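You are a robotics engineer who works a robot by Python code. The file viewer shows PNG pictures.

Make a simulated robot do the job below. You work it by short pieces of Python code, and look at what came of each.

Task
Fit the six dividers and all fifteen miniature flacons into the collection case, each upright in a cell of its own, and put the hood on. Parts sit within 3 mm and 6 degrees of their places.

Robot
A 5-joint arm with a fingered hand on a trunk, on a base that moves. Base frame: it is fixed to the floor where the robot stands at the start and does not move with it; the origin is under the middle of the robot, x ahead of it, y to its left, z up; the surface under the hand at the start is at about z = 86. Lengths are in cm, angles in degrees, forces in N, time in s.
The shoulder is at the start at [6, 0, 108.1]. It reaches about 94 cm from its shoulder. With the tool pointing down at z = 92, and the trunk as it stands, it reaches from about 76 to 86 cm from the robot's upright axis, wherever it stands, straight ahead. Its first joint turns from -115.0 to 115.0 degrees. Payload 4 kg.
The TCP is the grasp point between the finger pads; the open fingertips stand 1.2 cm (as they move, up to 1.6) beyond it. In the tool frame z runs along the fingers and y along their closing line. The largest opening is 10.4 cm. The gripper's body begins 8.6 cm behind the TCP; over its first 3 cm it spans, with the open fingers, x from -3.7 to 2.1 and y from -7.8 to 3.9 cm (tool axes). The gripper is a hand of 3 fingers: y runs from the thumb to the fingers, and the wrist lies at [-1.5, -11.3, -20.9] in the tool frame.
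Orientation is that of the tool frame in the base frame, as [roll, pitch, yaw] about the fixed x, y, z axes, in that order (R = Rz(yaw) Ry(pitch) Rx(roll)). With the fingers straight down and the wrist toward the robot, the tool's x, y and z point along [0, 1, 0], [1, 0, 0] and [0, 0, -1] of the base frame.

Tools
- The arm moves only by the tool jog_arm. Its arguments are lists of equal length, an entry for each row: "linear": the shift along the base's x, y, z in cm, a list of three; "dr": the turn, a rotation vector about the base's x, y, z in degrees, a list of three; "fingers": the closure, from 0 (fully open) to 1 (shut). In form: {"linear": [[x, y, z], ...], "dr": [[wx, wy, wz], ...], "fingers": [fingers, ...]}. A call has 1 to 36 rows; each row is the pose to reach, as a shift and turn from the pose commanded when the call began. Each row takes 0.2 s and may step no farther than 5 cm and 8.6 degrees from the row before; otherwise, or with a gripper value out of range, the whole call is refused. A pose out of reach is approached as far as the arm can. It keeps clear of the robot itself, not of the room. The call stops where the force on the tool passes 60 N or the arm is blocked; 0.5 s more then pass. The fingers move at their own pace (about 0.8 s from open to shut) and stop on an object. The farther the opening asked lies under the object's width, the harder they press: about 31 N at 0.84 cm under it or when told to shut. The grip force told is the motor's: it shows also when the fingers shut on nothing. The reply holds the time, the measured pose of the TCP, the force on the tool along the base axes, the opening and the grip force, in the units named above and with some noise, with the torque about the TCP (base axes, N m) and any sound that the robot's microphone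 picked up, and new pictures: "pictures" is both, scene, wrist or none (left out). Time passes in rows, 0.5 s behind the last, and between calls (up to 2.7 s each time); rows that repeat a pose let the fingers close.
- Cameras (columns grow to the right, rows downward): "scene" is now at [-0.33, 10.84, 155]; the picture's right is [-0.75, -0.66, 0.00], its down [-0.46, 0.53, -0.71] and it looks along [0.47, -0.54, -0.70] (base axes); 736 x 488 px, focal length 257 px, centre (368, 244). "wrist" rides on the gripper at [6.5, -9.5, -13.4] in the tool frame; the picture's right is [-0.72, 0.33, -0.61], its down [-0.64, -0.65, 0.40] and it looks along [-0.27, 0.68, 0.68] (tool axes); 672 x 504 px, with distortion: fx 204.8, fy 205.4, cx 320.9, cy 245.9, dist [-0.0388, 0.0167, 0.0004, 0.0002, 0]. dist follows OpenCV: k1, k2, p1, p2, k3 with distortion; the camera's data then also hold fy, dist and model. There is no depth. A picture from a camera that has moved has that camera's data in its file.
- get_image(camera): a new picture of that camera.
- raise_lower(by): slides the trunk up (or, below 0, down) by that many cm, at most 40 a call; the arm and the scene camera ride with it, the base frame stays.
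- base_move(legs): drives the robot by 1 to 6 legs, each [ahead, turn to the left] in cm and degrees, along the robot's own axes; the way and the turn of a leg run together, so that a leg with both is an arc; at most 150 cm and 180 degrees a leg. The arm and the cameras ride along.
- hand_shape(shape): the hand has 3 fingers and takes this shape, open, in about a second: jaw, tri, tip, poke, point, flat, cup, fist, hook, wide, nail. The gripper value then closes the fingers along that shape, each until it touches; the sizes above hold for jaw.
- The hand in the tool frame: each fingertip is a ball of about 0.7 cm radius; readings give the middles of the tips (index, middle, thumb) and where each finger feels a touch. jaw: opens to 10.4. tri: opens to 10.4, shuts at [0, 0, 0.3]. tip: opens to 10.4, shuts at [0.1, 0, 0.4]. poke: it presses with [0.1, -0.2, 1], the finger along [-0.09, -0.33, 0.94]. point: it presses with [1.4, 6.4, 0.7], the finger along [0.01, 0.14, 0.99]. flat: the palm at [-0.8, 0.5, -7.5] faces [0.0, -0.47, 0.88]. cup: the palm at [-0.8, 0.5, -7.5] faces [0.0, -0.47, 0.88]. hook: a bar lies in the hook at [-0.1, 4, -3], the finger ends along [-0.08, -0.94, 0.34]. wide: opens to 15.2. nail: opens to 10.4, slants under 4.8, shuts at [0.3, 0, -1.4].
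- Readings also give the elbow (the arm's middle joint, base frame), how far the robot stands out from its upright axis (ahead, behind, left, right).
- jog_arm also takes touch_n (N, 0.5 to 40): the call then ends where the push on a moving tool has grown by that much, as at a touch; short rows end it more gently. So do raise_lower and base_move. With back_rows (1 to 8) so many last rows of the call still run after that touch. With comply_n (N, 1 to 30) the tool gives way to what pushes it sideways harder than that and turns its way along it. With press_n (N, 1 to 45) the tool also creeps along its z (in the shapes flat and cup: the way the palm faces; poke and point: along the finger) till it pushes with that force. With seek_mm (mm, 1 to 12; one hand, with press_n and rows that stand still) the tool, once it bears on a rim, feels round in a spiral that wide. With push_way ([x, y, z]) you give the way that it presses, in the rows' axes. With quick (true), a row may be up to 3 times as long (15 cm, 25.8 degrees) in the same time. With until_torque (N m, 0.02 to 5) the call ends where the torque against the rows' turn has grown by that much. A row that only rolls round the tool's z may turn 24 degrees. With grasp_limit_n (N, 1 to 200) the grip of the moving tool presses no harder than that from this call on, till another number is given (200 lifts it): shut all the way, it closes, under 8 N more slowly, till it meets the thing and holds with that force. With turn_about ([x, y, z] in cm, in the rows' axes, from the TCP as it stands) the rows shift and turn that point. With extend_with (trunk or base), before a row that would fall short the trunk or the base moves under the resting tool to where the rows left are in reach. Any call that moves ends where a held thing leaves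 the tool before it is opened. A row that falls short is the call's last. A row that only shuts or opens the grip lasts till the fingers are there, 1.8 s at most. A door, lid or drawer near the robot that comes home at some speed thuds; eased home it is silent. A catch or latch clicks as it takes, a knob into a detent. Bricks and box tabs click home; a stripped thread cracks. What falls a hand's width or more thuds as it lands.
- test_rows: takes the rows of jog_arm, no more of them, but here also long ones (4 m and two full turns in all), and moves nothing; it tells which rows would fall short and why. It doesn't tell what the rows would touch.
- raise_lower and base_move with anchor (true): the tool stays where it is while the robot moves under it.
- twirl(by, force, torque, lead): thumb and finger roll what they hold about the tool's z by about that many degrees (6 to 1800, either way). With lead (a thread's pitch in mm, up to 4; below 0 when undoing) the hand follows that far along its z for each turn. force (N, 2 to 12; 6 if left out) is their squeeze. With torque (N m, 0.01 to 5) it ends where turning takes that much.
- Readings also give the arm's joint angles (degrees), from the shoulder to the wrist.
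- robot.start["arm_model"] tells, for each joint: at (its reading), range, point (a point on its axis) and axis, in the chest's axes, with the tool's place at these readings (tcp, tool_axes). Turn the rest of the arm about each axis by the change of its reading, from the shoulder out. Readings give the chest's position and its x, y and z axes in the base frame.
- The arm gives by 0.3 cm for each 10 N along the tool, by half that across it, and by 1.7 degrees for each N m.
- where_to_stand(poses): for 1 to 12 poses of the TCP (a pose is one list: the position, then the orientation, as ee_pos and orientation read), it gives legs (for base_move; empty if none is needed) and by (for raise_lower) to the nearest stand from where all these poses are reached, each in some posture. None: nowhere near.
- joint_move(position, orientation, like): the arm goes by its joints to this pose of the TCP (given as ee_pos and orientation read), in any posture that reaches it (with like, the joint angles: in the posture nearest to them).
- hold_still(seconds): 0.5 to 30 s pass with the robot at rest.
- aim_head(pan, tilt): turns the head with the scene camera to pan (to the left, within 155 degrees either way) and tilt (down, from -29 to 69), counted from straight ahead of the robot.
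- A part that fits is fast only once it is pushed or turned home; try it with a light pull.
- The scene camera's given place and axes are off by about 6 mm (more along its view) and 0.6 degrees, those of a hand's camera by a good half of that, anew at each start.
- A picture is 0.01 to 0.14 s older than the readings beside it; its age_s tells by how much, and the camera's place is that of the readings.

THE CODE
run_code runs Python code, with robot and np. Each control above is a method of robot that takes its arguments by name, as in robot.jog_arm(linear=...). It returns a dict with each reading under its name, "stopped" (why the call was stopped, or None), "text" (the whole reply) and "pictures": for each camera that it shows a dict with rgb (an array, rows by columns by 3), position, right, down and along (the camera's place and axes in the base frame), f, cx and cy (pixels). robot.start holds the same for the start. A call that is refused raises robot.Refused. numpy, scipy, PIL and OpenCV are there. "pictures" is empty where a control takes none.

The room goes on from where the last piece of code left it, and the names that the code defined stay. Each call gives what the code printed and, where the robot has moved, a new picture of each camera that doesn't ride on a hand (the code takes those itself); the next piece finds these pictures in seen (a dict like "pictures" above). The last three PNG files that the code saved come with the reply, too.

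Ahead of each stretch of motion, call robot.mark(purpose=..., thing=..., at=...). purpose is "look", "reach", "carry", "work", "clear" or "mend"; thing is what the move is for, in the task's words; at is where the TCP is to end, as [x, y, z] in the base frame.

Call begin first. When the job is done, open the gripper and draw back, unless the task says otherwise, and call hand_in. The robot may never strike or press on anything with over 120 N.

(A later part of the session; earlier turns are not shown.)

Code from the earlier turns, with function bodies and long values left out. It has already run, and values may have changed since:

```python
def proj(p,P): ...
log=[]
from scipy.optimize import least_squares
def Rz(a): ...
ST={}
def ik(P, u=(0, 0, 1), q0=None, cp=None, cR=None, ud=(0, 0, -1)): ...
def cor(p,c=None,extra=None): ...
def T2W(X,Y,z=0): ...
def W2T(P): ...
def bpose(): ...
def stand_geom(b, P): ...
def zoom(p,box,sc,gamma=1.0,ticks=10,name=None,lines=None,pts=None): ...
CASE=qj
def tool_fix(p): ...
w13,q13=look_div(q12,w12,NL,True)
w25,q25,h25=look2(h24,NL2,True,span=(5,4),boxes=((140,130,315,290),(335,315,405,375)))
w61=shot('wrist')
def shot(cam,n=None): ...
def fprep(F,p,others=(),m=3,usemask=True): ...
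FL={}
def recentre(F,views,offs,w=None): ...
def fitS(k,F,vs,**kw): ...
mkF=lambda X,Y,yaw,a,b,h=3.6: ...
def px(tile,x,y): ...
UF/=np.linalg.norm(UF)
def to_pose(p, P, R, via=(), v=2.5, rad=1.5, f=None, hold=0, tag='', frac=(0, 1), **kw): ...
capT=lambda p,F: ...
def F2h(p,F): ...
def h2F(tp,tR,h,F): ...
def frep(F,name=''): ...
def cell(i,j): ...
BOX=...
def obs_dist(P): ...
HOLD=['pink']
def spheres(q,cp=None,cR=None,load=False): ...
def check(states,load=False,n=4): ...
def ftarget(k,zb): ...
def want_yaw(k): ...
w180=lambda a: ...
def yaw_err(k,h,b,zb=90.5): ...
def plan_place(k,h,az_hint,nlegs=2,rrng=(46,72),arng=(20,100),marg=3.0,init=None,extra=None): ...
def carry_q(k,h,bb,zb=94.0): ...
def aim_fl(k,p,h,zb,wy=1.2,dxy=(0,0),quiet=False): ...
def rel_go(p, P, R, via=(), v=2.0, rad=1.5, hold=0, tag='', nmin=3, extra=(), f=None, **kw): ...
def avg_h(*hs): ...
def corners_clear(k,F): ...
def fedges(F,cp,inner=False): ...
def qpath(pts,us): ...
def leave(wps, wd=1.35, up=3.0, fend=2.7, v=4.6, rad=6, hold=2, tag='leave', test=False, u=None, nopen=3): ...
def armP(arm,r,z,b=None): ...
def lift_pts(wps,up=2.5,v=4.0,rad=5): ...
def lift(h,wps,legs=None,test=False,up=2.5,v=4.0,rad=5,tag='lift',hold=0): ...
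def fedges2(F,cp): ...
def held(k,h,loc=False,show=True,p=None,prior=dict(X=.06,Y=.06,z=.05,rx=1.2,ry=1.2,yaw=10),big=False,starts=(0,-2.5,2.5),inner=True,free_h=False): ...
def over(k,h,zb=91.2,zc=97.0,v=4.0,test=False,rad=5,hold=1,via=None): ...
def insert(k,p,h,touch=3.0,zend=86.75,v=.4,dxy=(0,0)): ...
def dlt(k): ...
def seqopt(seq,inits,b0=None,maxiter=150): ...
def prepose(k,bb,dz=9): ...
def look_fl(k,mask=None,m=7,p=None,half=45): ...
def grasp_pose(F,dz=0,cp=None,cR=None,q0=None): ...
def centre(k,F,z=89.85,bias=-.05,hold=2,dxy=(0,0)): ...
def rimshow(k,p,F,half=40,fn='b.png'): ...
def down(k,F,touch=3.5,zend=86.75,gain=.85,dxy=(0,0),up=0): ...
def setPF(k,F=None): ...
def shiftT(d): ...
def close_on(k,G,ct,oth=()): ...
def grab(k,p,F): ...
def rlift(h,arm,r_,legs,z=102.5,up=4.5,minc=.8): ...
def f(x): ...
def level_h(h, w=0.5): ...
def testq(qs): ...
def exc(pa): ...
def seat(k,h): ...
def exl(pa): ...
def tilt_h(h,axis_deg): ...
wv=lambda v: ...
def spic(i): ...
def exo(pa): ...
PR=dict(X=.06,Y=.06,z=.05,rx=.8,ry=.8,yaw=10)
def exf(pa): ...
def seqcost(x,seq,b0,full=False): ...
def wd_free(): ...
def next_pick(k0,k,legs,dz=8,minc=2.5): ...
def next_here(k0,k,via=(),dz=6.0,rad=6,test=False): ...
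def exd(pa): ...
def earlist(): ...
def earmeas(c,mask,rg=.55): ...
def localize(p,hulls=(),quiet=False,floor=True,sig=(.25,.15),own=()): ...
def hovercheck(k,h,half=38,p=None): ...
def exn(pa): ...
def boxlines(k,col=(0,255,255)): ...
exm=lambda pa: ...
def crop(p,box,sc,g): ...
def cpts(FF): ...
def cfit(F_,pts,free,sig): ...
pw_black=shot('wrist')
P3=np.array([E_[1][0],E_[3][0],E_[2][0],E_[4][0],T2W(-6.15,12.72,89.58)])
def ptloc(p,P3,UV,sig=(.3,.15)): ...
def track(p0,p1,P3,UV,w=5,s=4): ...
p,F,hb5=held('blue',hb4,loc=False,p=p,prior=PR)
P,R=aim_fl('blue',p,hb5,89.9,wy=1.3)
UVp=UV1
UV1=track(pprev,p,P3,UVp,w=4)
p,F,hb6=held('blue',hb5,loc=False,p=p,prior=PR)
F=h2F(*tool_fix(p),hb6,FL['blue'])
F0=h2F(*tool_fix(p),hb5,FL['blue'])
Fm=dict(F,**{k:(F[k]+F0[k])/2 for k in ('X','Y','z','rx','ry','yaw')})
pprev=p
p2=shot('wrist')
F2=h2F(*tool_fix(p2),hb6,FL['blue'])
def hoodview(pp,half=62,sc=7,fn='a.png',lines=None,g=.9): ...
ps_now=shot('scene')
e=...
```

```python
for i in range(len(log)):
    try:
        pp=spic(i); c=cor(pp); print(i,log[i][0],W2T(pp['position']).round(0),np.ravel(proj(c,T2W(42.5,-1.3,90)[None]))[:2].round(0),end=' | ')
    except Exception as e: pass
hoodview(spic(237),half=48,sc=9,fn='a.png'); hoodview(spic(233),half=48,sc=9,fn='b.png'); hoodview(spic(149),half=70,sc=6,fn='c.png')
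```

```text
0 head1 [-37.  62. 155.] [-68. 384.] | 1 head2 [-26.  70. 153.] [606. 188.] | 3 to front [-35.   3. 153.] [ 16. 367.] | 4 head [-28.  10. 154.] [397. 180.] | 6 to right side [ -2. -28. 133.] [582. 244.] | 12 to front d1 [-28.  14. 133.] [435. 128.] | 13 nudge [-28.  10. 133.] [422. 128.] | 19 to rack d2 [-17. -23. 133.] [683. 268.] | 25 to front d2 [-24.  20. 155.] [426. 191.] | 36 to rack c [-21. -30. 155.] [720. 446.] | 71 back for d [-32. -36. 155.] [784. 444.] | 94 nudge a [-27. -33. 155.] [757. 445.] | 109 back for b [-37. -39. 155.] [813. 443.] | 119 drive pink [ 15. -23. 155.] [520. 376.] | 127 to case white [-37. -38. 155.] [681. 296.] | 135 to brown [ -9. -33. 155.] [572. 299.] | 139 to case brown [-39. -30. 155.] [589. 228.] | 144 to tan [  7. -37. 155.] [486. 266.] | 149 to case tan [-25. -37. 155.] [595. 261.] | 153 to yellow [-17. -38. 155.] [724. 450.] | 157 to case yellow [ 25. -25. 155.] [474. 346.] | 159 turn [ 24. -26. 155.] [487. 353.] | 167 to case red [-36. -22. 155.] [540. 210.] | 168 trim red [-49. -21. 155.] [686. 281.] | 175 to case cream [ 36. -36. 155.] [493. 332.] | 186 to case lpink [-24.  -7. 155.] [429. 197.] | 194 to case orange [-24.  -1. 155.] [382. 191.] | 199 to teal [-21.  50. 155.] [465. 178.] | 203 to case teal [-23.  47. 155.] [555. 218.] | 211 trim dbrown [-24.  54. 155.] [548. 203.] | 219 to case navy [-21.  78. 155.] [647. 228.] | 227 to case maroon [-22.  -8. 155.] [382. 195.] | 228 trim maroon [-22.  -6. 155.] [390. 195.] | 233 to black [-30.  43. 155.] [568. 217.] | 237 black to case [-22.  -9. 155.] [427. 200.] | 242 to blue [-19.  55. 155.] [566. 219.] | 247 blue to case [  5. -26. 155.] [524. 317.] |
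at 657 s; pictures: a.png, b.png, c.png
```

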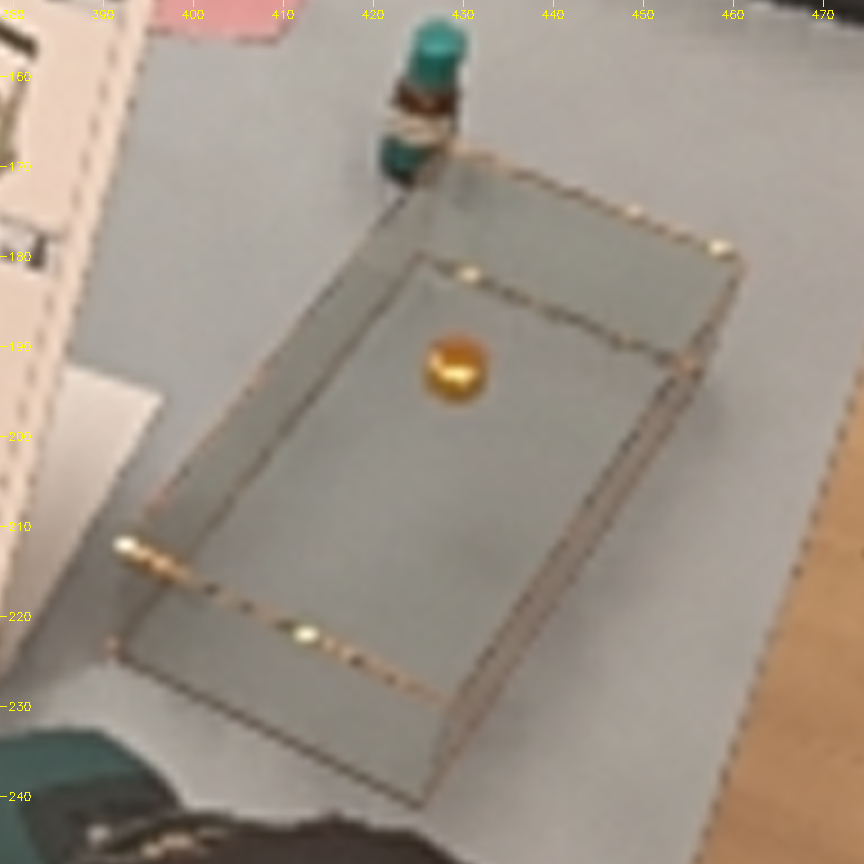

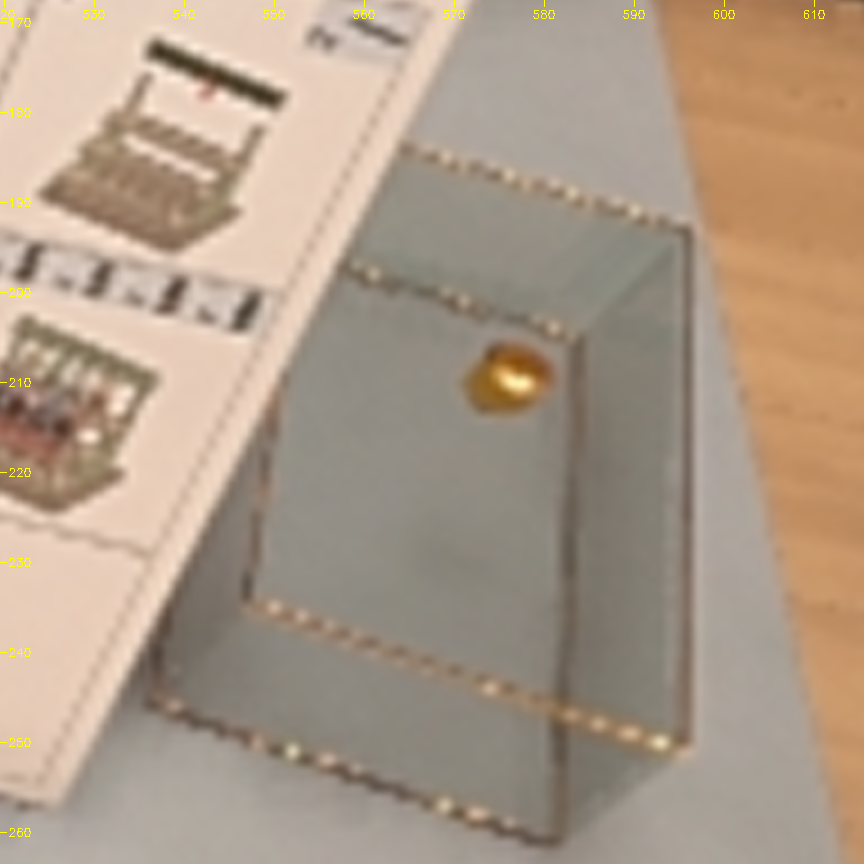

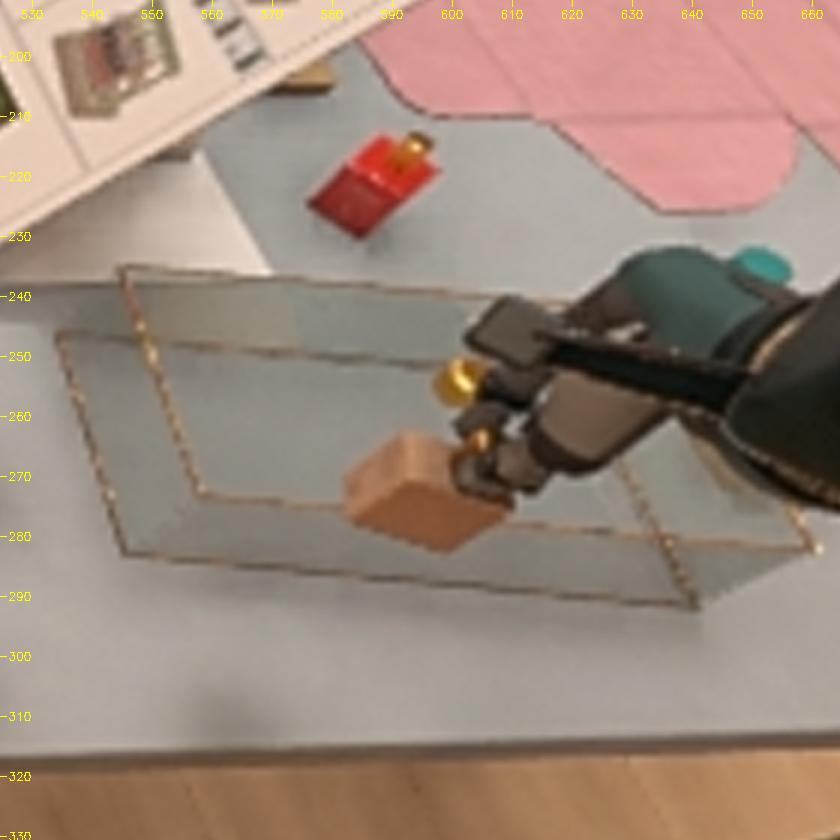

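```python
OB={'now':(ps_now,[((1,1,1),(577.9,300.5)),((1,-1,1),(591.2,353.2)),((1,1,0),(563.6,308.6)),((1,-1,0),(573.6,358.8)),('k',(530.1,311.5))]),
 237:(spic(237),[((-1,1,1),(392.1,211.8)),((-1,-1,1),(429.1,229.7)),((1,1,1),(428.2,167.9)),((1,-1,1),(461.2,180.2)),((-1,1,0),(390.7,223.9)),((-1,-1,0),(425.2,241.1)),((1,1,0),(425.3,180.1)),((1,-1,0),(456.7,192.3)),('k',(429.2,192.5))]),
 233:(spic(233),[((1,-1,1),(596.3,194.1)),((-1,-1,1),(595.9,251.7)),((-1,1,1),(547.1,235.3)),((1,-1,0),(584.1,205.9)),((-1,-1,0),(581.7,262.4)),((-1,1,0),(536.5,246.6)),('k',(575.9,210.5))]),
 149:(spic(149),[((-1,1,1),(544.8,235)),((-1,-1,1),(557.8,272.8)),((1,-1,1),(661.2,281.8)),((-1,1,0),(534,246.5)),((-1,-1,0),(545.3,282.7)),((1,-1,0),(640.8,291.7)),('k',(601.2,254.3))])}
def hpt(H,s):
    if isinstance(s,str): return T2W(H[0],H[1],H[6])
    d=Rz(H[2])@[s[0]*H[3],s[1]*H[4],0]; return T2W(H[0]+d[0],H[1]+d[1],H[5] if s[2] else 86.12)
def fH(x):
    H=x[:7]; out=[]
    for j,(k,(pp,ob)) in enumerate(OB.items()):
        c=cor(pp); off=x[7+2*j:9+2*j]
        out+=list((np.array(proj(c,np.array([hpt(H,s) for s,_ in ob])))[:,:2]+off-np.array([u for _,u in ob])).ravel()/.4)+list(off/.8)
    return np.array(out)
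o=least_squares(fH,np.r_[42.5,-1.3,-4,13,6.5,92.5,93.8,np.zeros(8)]); HD=o.x[:7]; print(o.x.round(2)); print((o.fun*.4).round(1)); print(np.sqrt(np.diag(np.linalg.inv(o.jac.T@o.jac)))[:7].round(2)); print(CASE)
hoodview(spic(159),half=60,sc=8,fn='a.png'); hoodview(spic(175),half=60,sc=8,fn='b.png'); hoodview(spic(135),half=60,sc=8,fn='c.png')
```

```text
[42.24 -1.26 -7.73 13.03  6.46 92.16 93.41  0.35 -0.02  0.38 -0.49  0.66  0.33 -0.67 -0.39]
[ 0.2 -0.2  0.1 -0.  -0.2  0.2  0.2 -0.3 -0.4  0.3  0.2 -0.   0.1  0.3 -0.2 -0.  -0.1 -0.7  0.2  0.2  0.2 -0.   0.1 -0.1 -0.2 -0.3 -0.1  0.6 -0.   0.3  0.2
 -0.2  0.1 -0.4 -0.2  0.   0.2  0.1  0.   0.1 -0.3  0.  -0.   0.   0.   0.1  0.3  0.2 -0.2 -0.2  0.2  0.2 -0.6  0.4 -0.2 -0.5  0.1  0.  -0.1 -0.2  1.1  0.4
 -0.3 -0.2]
[0.12 0.11 0.11 0.03 0.03 0.06 0.08]
{'x': np.float64(18.587343817738738), 'y': np.float64(-55.406506000883525), 'th': np.float64(-6.810113544849174), 'ix': np.float64(5.163037326491296), 'iy': np.float64(11.726213418039608), 'tw': np.float64(0.9931255688384021), 'zt': np.float64(89.5817646163839), 'zf': np.float64(87.04327192959047), 'y1': np.float64(7.2006546834196925), 'y2': np.float64(4.008898413815832), 'y3': np.float64(-2.349588207624283), 'y4': np.float64(-6.323096108519208), 'x1': np.float64(2.5755430602279277), 'x2': np.float64(-1.784651015844204), 'tl': 0.47}
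at 657 s; pictures: a.png, b.png, c.png
```

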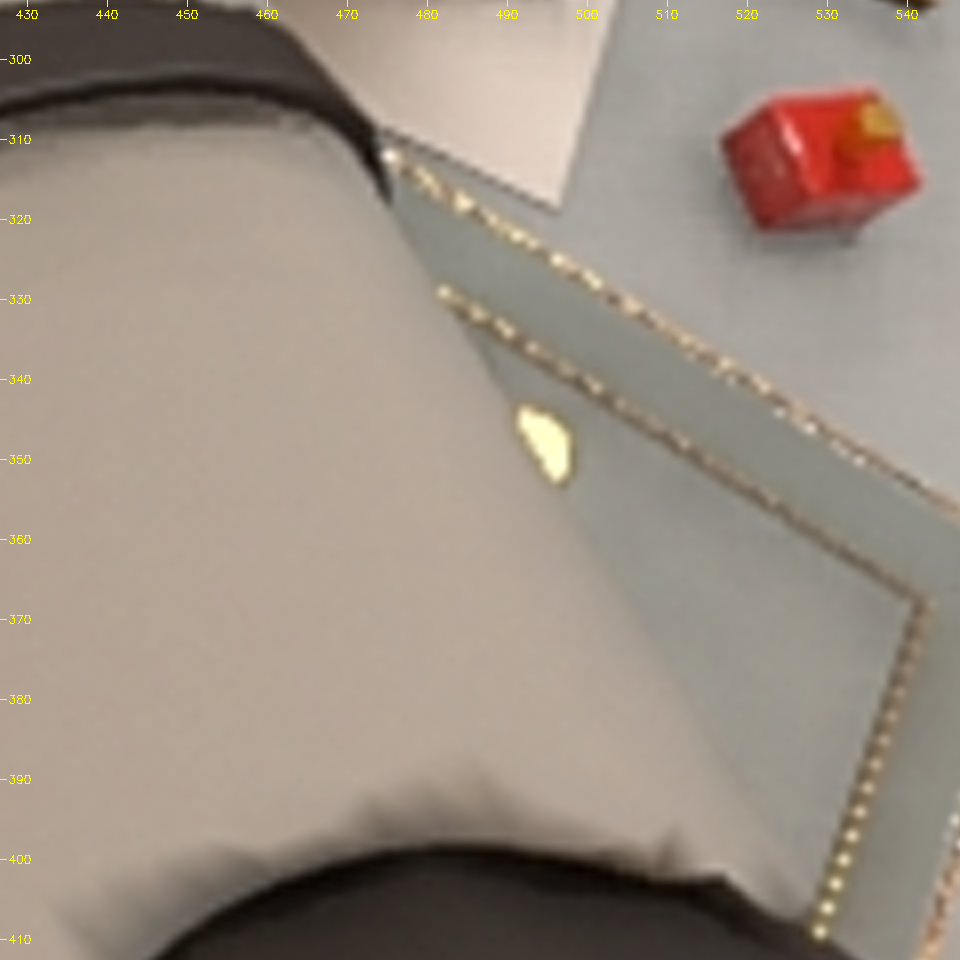

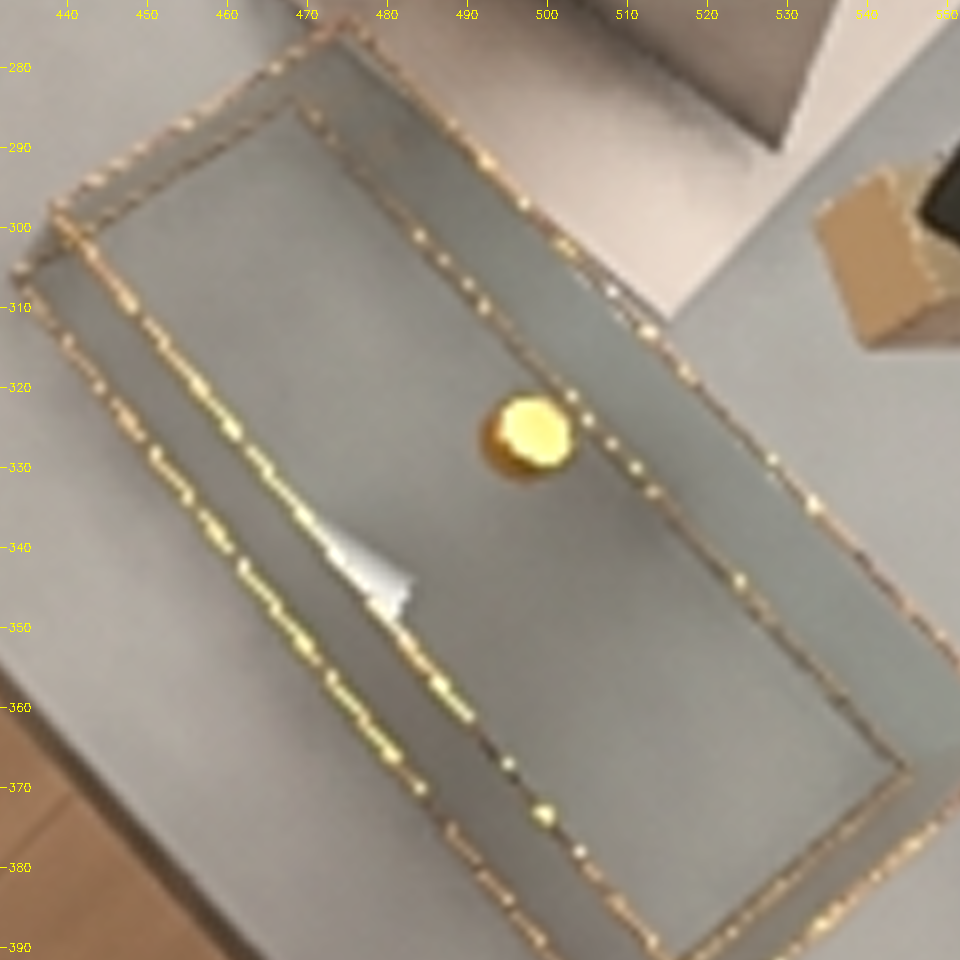

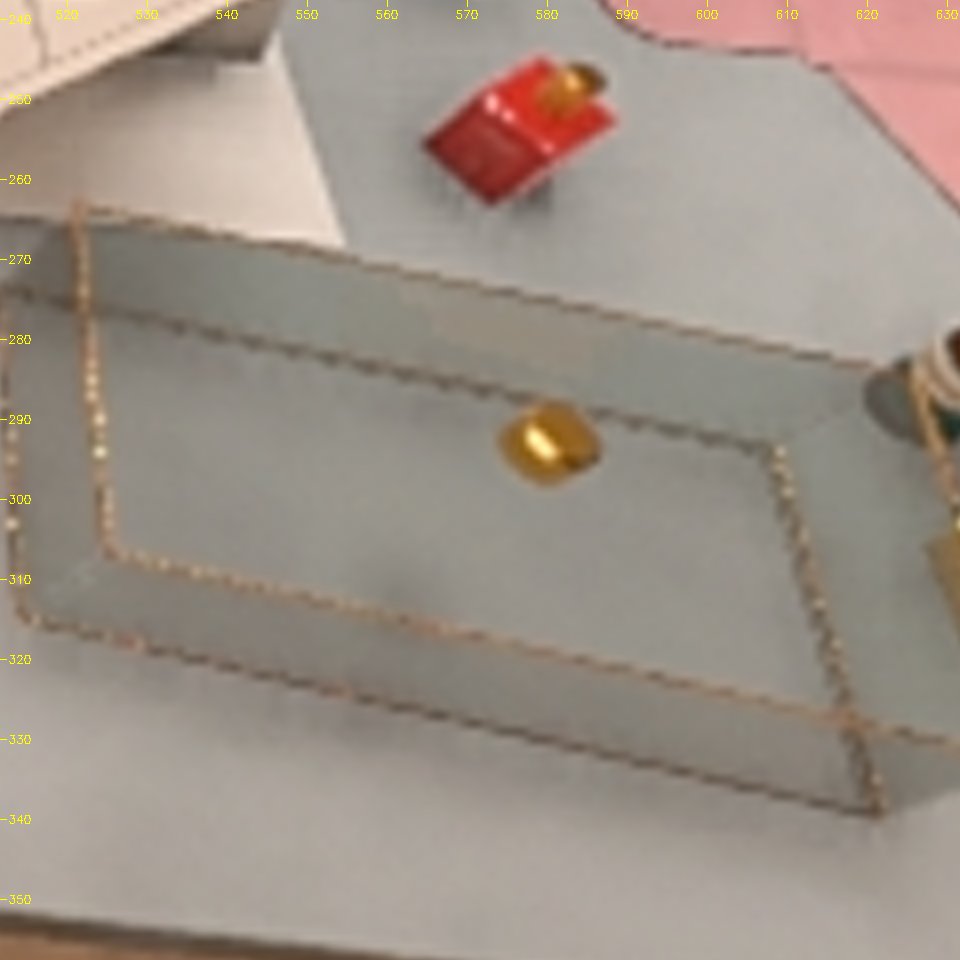

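```python
c=cor(p2); zoom(c,(0,150,400,504),2.5,.7,20,'a.png')
c=cor(pw_black); zoom(c,(0,150,400,504),2.5,.7,20,'b.png')
c=cor(spic(233)); u,v=np.ravel(proj(c,T2W(0,0,88)[None]))[:2].astype(int); zoom(c,(u-75,v-50,u+75,v+55),7,.6,10,'c.png')
```

```text
at 657 s; pictures: a.png, b.png, c.png
```

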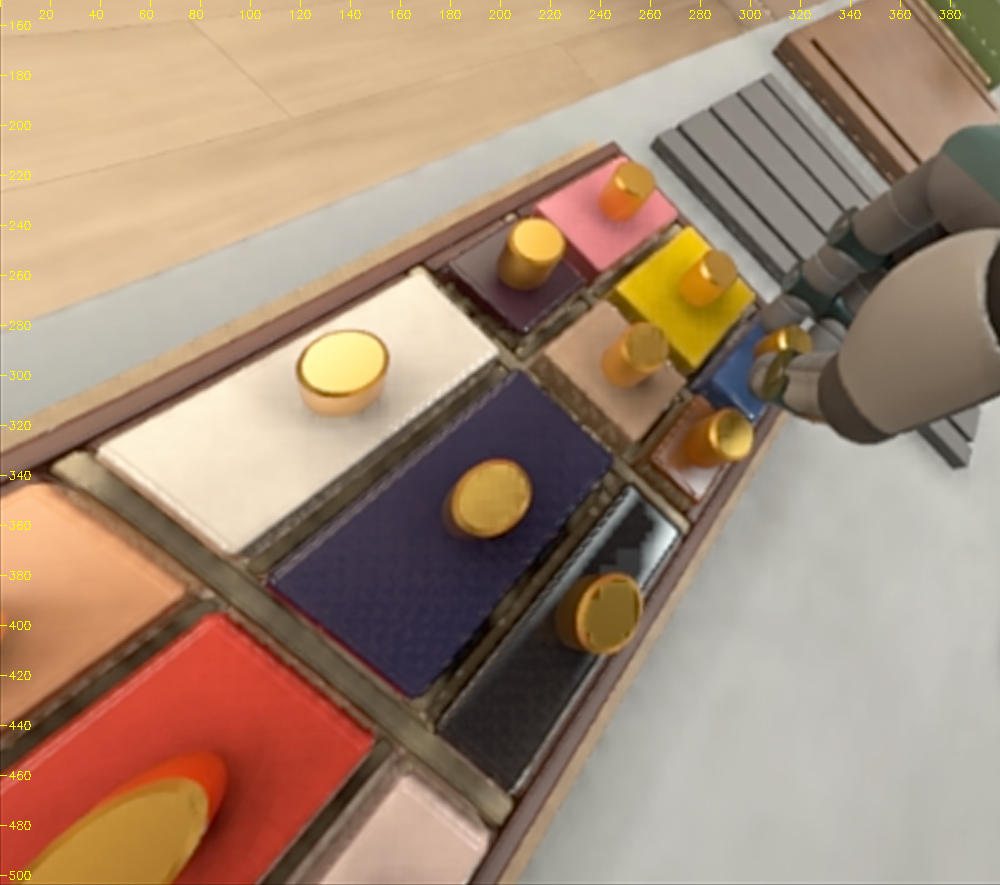

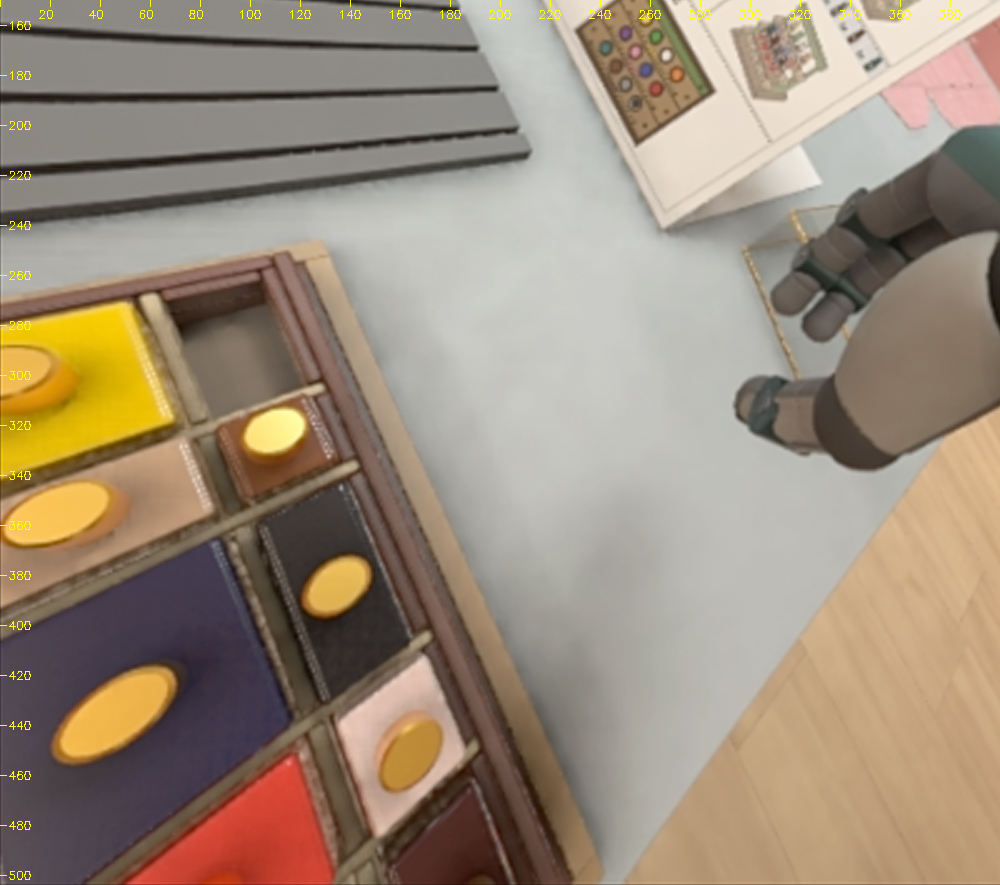

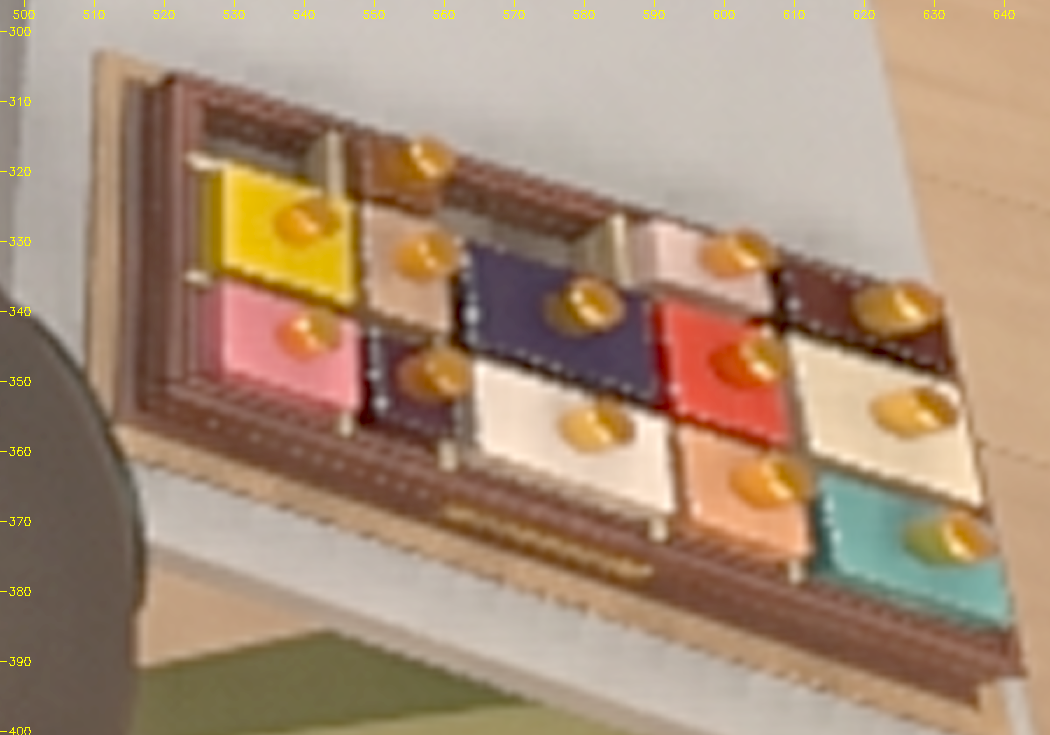

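```python
seenp={}
def scan(n,v,d=0):
    if isinstance(v,dict) and 'rgb' in v and hasattr(v['rgb'],'shape'):
        if v['rgb'].shape[0]==504: seenp.setdefault(id(v['rgb']),(n,v))
    elif d<3 and isinstance(v,dict):
        for k_,w in list(v.items())[:400]: scan(f'{n}[{k_!r}]',w,d+1)
    elif d<3 and isinstance(v,(list,tuple)) and len(v)<400:
        for k_,w in enumerate(v): scan(f'{n}[{k_}]',w,d+1)
for n,v in list(globals().items()):
    if n not in('seenp',) and not n.startswith('__'): scan(n,v)
for n,v in seenp.values():
    P_=W2T(v['position'])
    if np.hypot(P_[0],P_[1])<40: print(n,P_.round(1),'extra' in v)
```

```text
w4 [-11.9   4.  133.7] True
w5 [-11.9   3.9 112.6] True
VW['w6'] [  4.3 -12.  112.6] True
VW['w7'] [ -0.3   9.  106.4] False
p [ -0.2  -1.6 108.5] True
w7b [ -0.3   9.  106.4] False
w7c [ -0.3   9.  106.4] True
w8 [ -0.6   9.1 102.5] True
w9 [ -3.6  -9.9 112.5] True
w10 [-10.4  17.2 112.6] True
w11 [-12.6   6.4 105.5] True
w12 [-12.6   6.3 103.7] True
w13 [-12.5   6.3 102.8] True
w14 [-12.8   6.4 102. ] True
w15 [-12.6   6.3 109.3] False
w16 [ -1.8  11.1 102.4] False
w17 [-1.9 10.9 99.7] False
w18 [ -1.8  10.7 121.9] False
p_ [ -7.9   0.7 108.8] True
w19 [  6.4   9.7 113. ] False
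w20 [  9.6  -3.7 112.9] False
w21 [  9.6  -3.7 112.9] False
w22 [  9.6  -3.7 112.9] False
w23 [  9.6  -3.7 112.9] False
w24 [ 13.7  -7.2 105.4] True
w25 [ 15.   -6.7 102.3] True
w26 [ 14.   -6.6 101.5] True
w27 [ 14.2  -6.7 100.6] True
w28 [14.2 -6.7 99.9] True
w29 [ 14.   -6.6 105.7] True
w30 [ -6.2  16.8 103.5] False
w31 [ -6.6  16.8 101.2] False
w32 [ -6.4  -6.6 104.9] True
w33 [ -6.1  -6.3 104.2] True
w34 [ -6.1  -6.4 103. ] True
w35 [ -6.3  -6.6 102.3] True
w36 [ -6.2  -6.8 101.4] True
w37 [ -6.1  -6.6 102.4] True
q_ [  1.5  -4.3 104.7] True
w38 [ -6.1  -6.  102. ] True
w39 [ -1.   -3.1 106.4] True
w40 [ -3.9  -4.7 106. ] True
w41 [ -2.3  -4.1 105.5] True
w42 [ -2.5  -4.2 105.3] True
w43 [ -2.2  -4.6 105. ] True
w44 [ -6.3  -6.5 102.5] True
w45 [ -6.7  -5.9 104.1] False
w46 [ -6.4  -6.6 102.7] True
w47 [ -6.4  -6.6 103.4] True
w48 [ -6.4  -6.5 105.6] True
w49 [ -6.6  -5.9 104.3] True
w50 [ -6.4  -6.3 103.6] True
w51 [ -6.2  -6.2 103.1] True
w52 [ -6.2  -6.2 103.1] True
ws[0] [ -6.2  -6.2 103.1] False
ws[1] [ -6.2  -6.2 103.1] False
ws[2] [ -6.2  -6.2 103.1] False
ws[3] [ -6.2  -6.2 103.1] False
ws[4] [ -6.2  -6.2 103.1] False
wa [ -6.2  -6.2 103.1] True
w53 [ -6.2  -6.2 102.8] True
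w54 [ -6.3  -6.2 102.8] True
w55 [ -6.3  -6.3 103. ] True
w56 [ -6.4  -6.3 102.9] True
w57 [ -6.4  -6.1 101.9] True
w58 [  4.3  16.8 102.4] False
w59 [  3.7  16.8 100.2] True
w60 [  3.8  16.8 105.6] True
w61 [ 17.6  13.5 108.9] True
w62 [  6.5   7.3 108.8] True
w63 [  8.8   7.9 103.7] True
w64 [  8.9   7.6 103. ] True
w65 [  9.1   7.6 102.5] True
w66 [  9.2   8.2 101.8] True
w67 [  9.    8.3 101.7] True
w68 [  9.1   8.1 101.7] True
w69 [  9.1   8.3 101.6] True
w70 [  9.1   8.2 101.6] True
w71 [  9.1   8.1 101.7] True
w72 [  9.1   8.1 102.6] True
w73 [  9.5   8.8 101.4] True
w74 [  9.5   9.2 100.9] True
w75 [  9.4   9.  100.8] True
w76 [  9.2   8.9 100.6] True
w77 [ 9.3  9.  99.6] True
w78 [ -8.9  13.9 102.7] False
w79 [ -8.7  13.7 100.2] False
w80 [ -8.7  13.6 105.7] True
w81 [  4.3   2.1 107.1] True
w82 [  9.    4.7 107.1] True
w83 [  8.2   4.6 103.7] True
w84 [  8.1   4.6 102.2] True
w85 [  8.    4.8 101.8] True
w86 [  8.2   4.7 101.4] True
w87 [  8.1   4.7 102. ] True
w88 [  8.1   4.7 101.5] True
w89 [  8.3   4.6 101.7] True
w90 [  8.3   4.5 101.6] True
w91 [  8.1   4.6 100.8] True
w92 [  3.4  13.8 102.1] False
w93 [ 3.5 14.  99.4] False
w94 [  0.7   2.5 104.7] True
w95 [ -9.2  -3.2 104.7] True
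w96 [ -8.9  -3.8 102.5] True
w97 [ -8.8  -3.7 100.8] True
w98 [ -9.   -3.9 100.5] True
w99 [-8.9 -3.9 99.5] True
w100 [  4.7   1.4 106.7] False
w101 [  4.7   1.4 106.7] False
w102 [  1.6  -4.3 104.2] True
w103 [  1.6  -4.2 104.2] True
w104 [  1.5  -4.2 112.4] True
w105 [ -2.2  -2.1 112.1] True
w106 [ -2.1  -2.8 108.1] True
w107 [ -2.2  -2.8 105. ] True
p2 [ -0.3  -1.7 105.5] True
pw_black [  3.7   1.  114.4] False
at 657 s; pictures: none, as the robot has not moved
```

```python
def rectl(hx,hy,z,col,X=0,Y=0):
    Q_=[T2W(X+sx*hx,Y+sy*hy,z) for sx,sy in((-1,-1),(1,-1),(1,1),(-1,1))]; return [(Q_[i],Q_[(i+1)%4],col) for i in range(4)]
for pp,fn,pt in ((w13,'a.png',(-6.3,12.7,87.5)),(w61,'b.png',(6.3,12.7,87.5)),(w25,'c.png',(6.3,-12.7,87.5))):
    c=cor(pp); u,v=np.ravel(proj(c,T2W(*pt)[None]))[:2].astype(int); print(u,v); u=int(np.clip(u,55,617)); v=int(np.clip(v,55,449)); zoom(c,(u-55,v-55,u+55,v+55),8,.55,10,fn,lines=rectl(6.15,12.72,89.58,(0,255,0))+rectl(6.15,12.72,87,(0,255,255)))
```

```text
128 241
218 429
132 195
at 657 s; pictures: a.png, b.png, c.png
```

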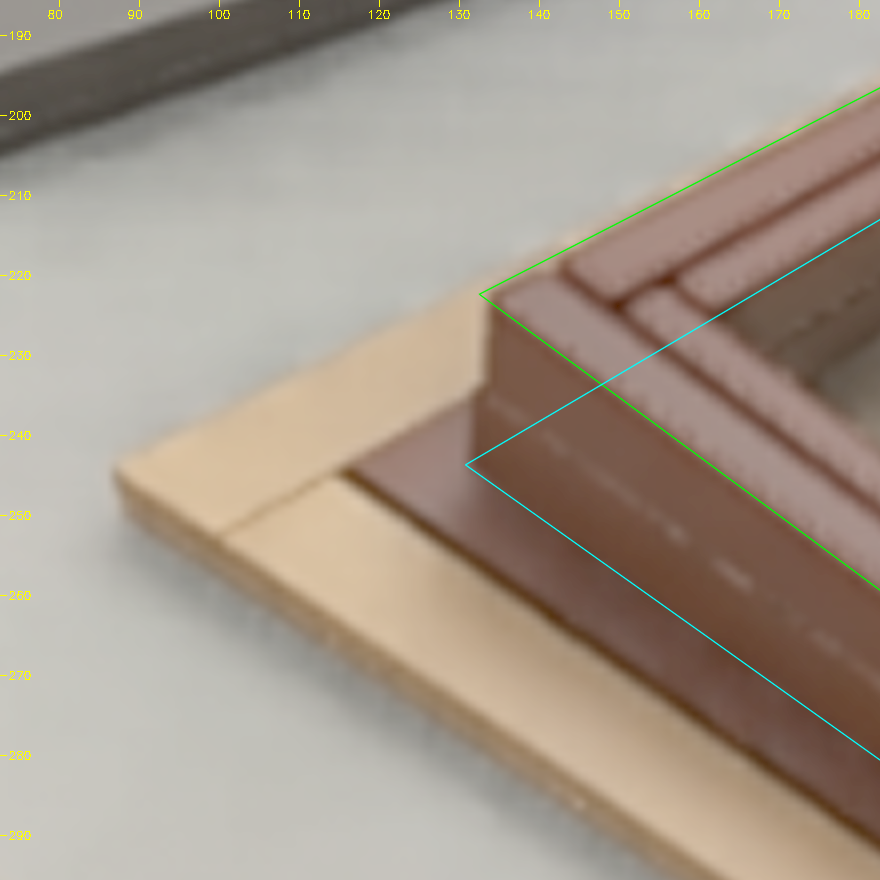

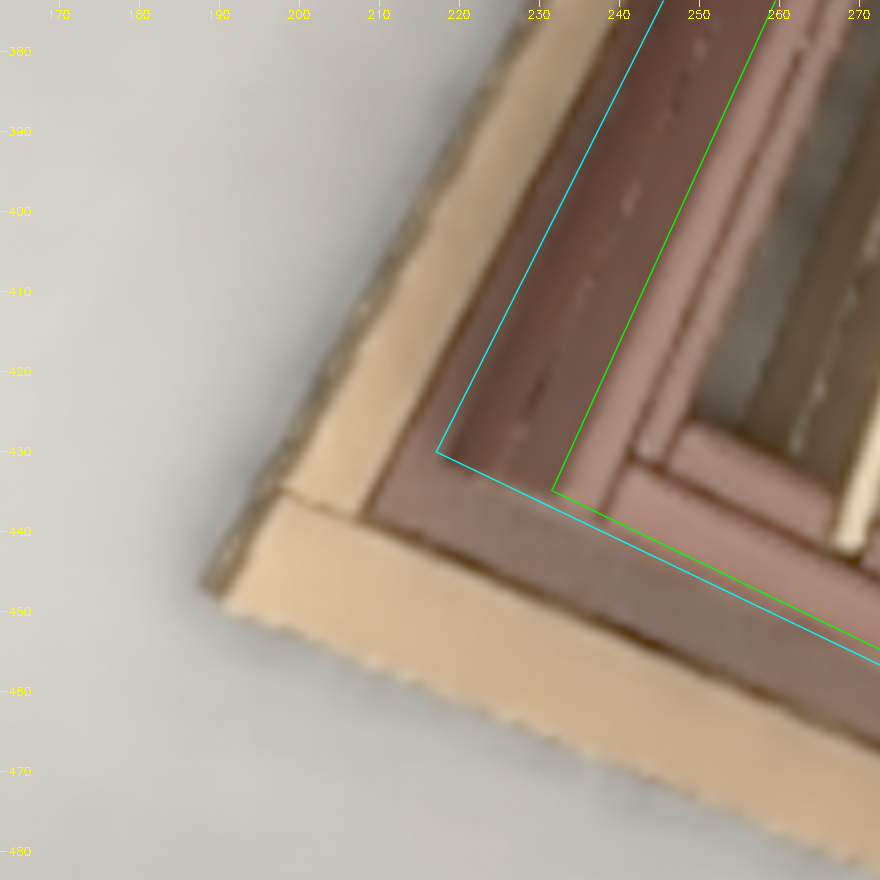

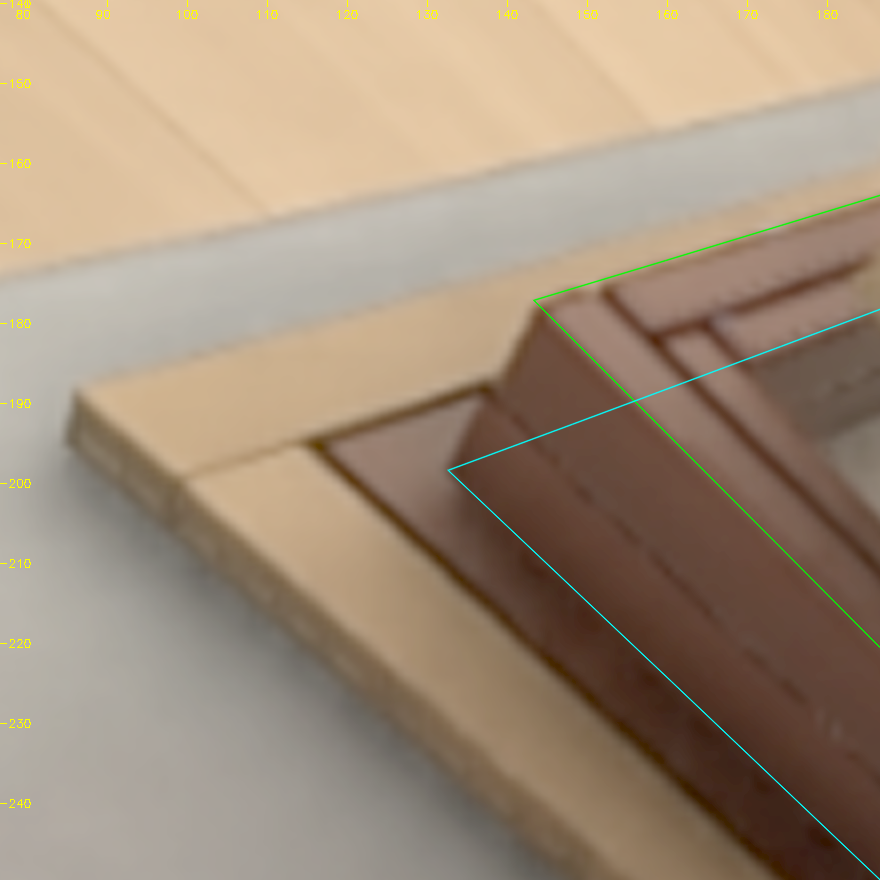

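```python
print(UF, wd_free())
KP=T2W(HD[0],HD[1],93.7); print(stand_geom(bpose(),KP))
BOX['hood']=(28.3,56.2,-9.6,7.0,92.4); BOX['knob']=(41,43.5,-2.5,0,94.7)
Pk=KP+[0,0,6.5]; qk,e=ik(Pk,UF,ST['q']); print(qk,e)
leave([T2W(20,2,101),Pk],wd=wd_free(),fend=4.2,rad=8,test=True)
print(check([(ik(KP,UF,qk)[0],None)]))
```

```text
[ 0.   -0.04  1.  ] 1.3
(np.float64(56.04502063845494), np.float64(53.143664427777466), np.float64(55.855945252403444))
[-55.86  14.   117.29   9.42   0.01] 1.4999837771906883e-07
rows 20 [('knob', 4.4), ('sheetA', 5.9), ('case', 6.1), ('hood', 6.7)]
[('knob', -2.1), ('hood', 0.2), ('sheetA', 10.2), ('sheetfoot', 15.3)]
at 657 s; pictures: scene
```

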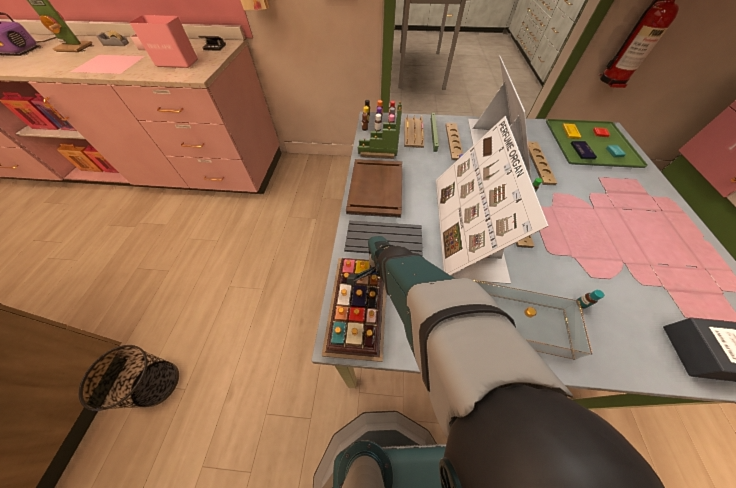

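```python
robot.mark(purpose='reach',thing='hood',at=KP.round(1).tolist())
r=leave([T2W(20,2,101),Pk],wd=wd_free(),fend=4.2,rad=8,hold=2); HOLD[0]=None
ps_full=shot('scene'); c=cor(ps_full); u,v=np.ravel(proj(c,T2W(0,0,89)[None]))[:2].astype(int); zoom(c,(u-45,v-62,u+45,v+62),8,.8,20,'c.png')
ph1=shot('wrist'); ph1['extra']=np.zeros(6)
def hsegs(H,z0=86.12):
    S=[]
    for z in (0,1):
        Q_=[hpt(H,(sx,sy,z)) for sx,sy in((-1,-1),(1,-1),(1,1),(-1,1))]; S+=[(Q_[i],Q_[(i+1)%4],(0,255,0) if z else (0,255,255)) for i in range(4)]
    return S
zoom(cor(ph1),(0,0,672,504),1.6,.8,50,'a.png',lines=hsegs(HD)); zoom(cor(ph1),(0,130,400,504),2.7,.8,20,'b.png')
```

```text
rows 20 [('knob', 4.4), ('sheetA', 5.9), ('case', 6.1), ('hood', 6.7)]
STOP: None time_s 662.2 | ee_pos [60.25, -61.81, 100.32] | orientation [178.2, 0.0, 146.0] | wrist_force [0.3, 0.1, 0.5] | ft_torque [0.03, 0.0, 0.0] | width 3.96 | grip_force 0.1 | joint angles [-55.7, 13.6, 0.0, 117.4, 0.0, 10.1, 0.0] | robot x, y, heading [26.2, -106.62, 0.2] | chest position [25.97, -106.58, 109.2]
  >> mean force: [0.11, -0.39, 0.33]
  >> joints allow a turn about the tool's z of: [0.0, 0.0]
at 662 s; pictures: scene, c.png, a.png, b.png
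```

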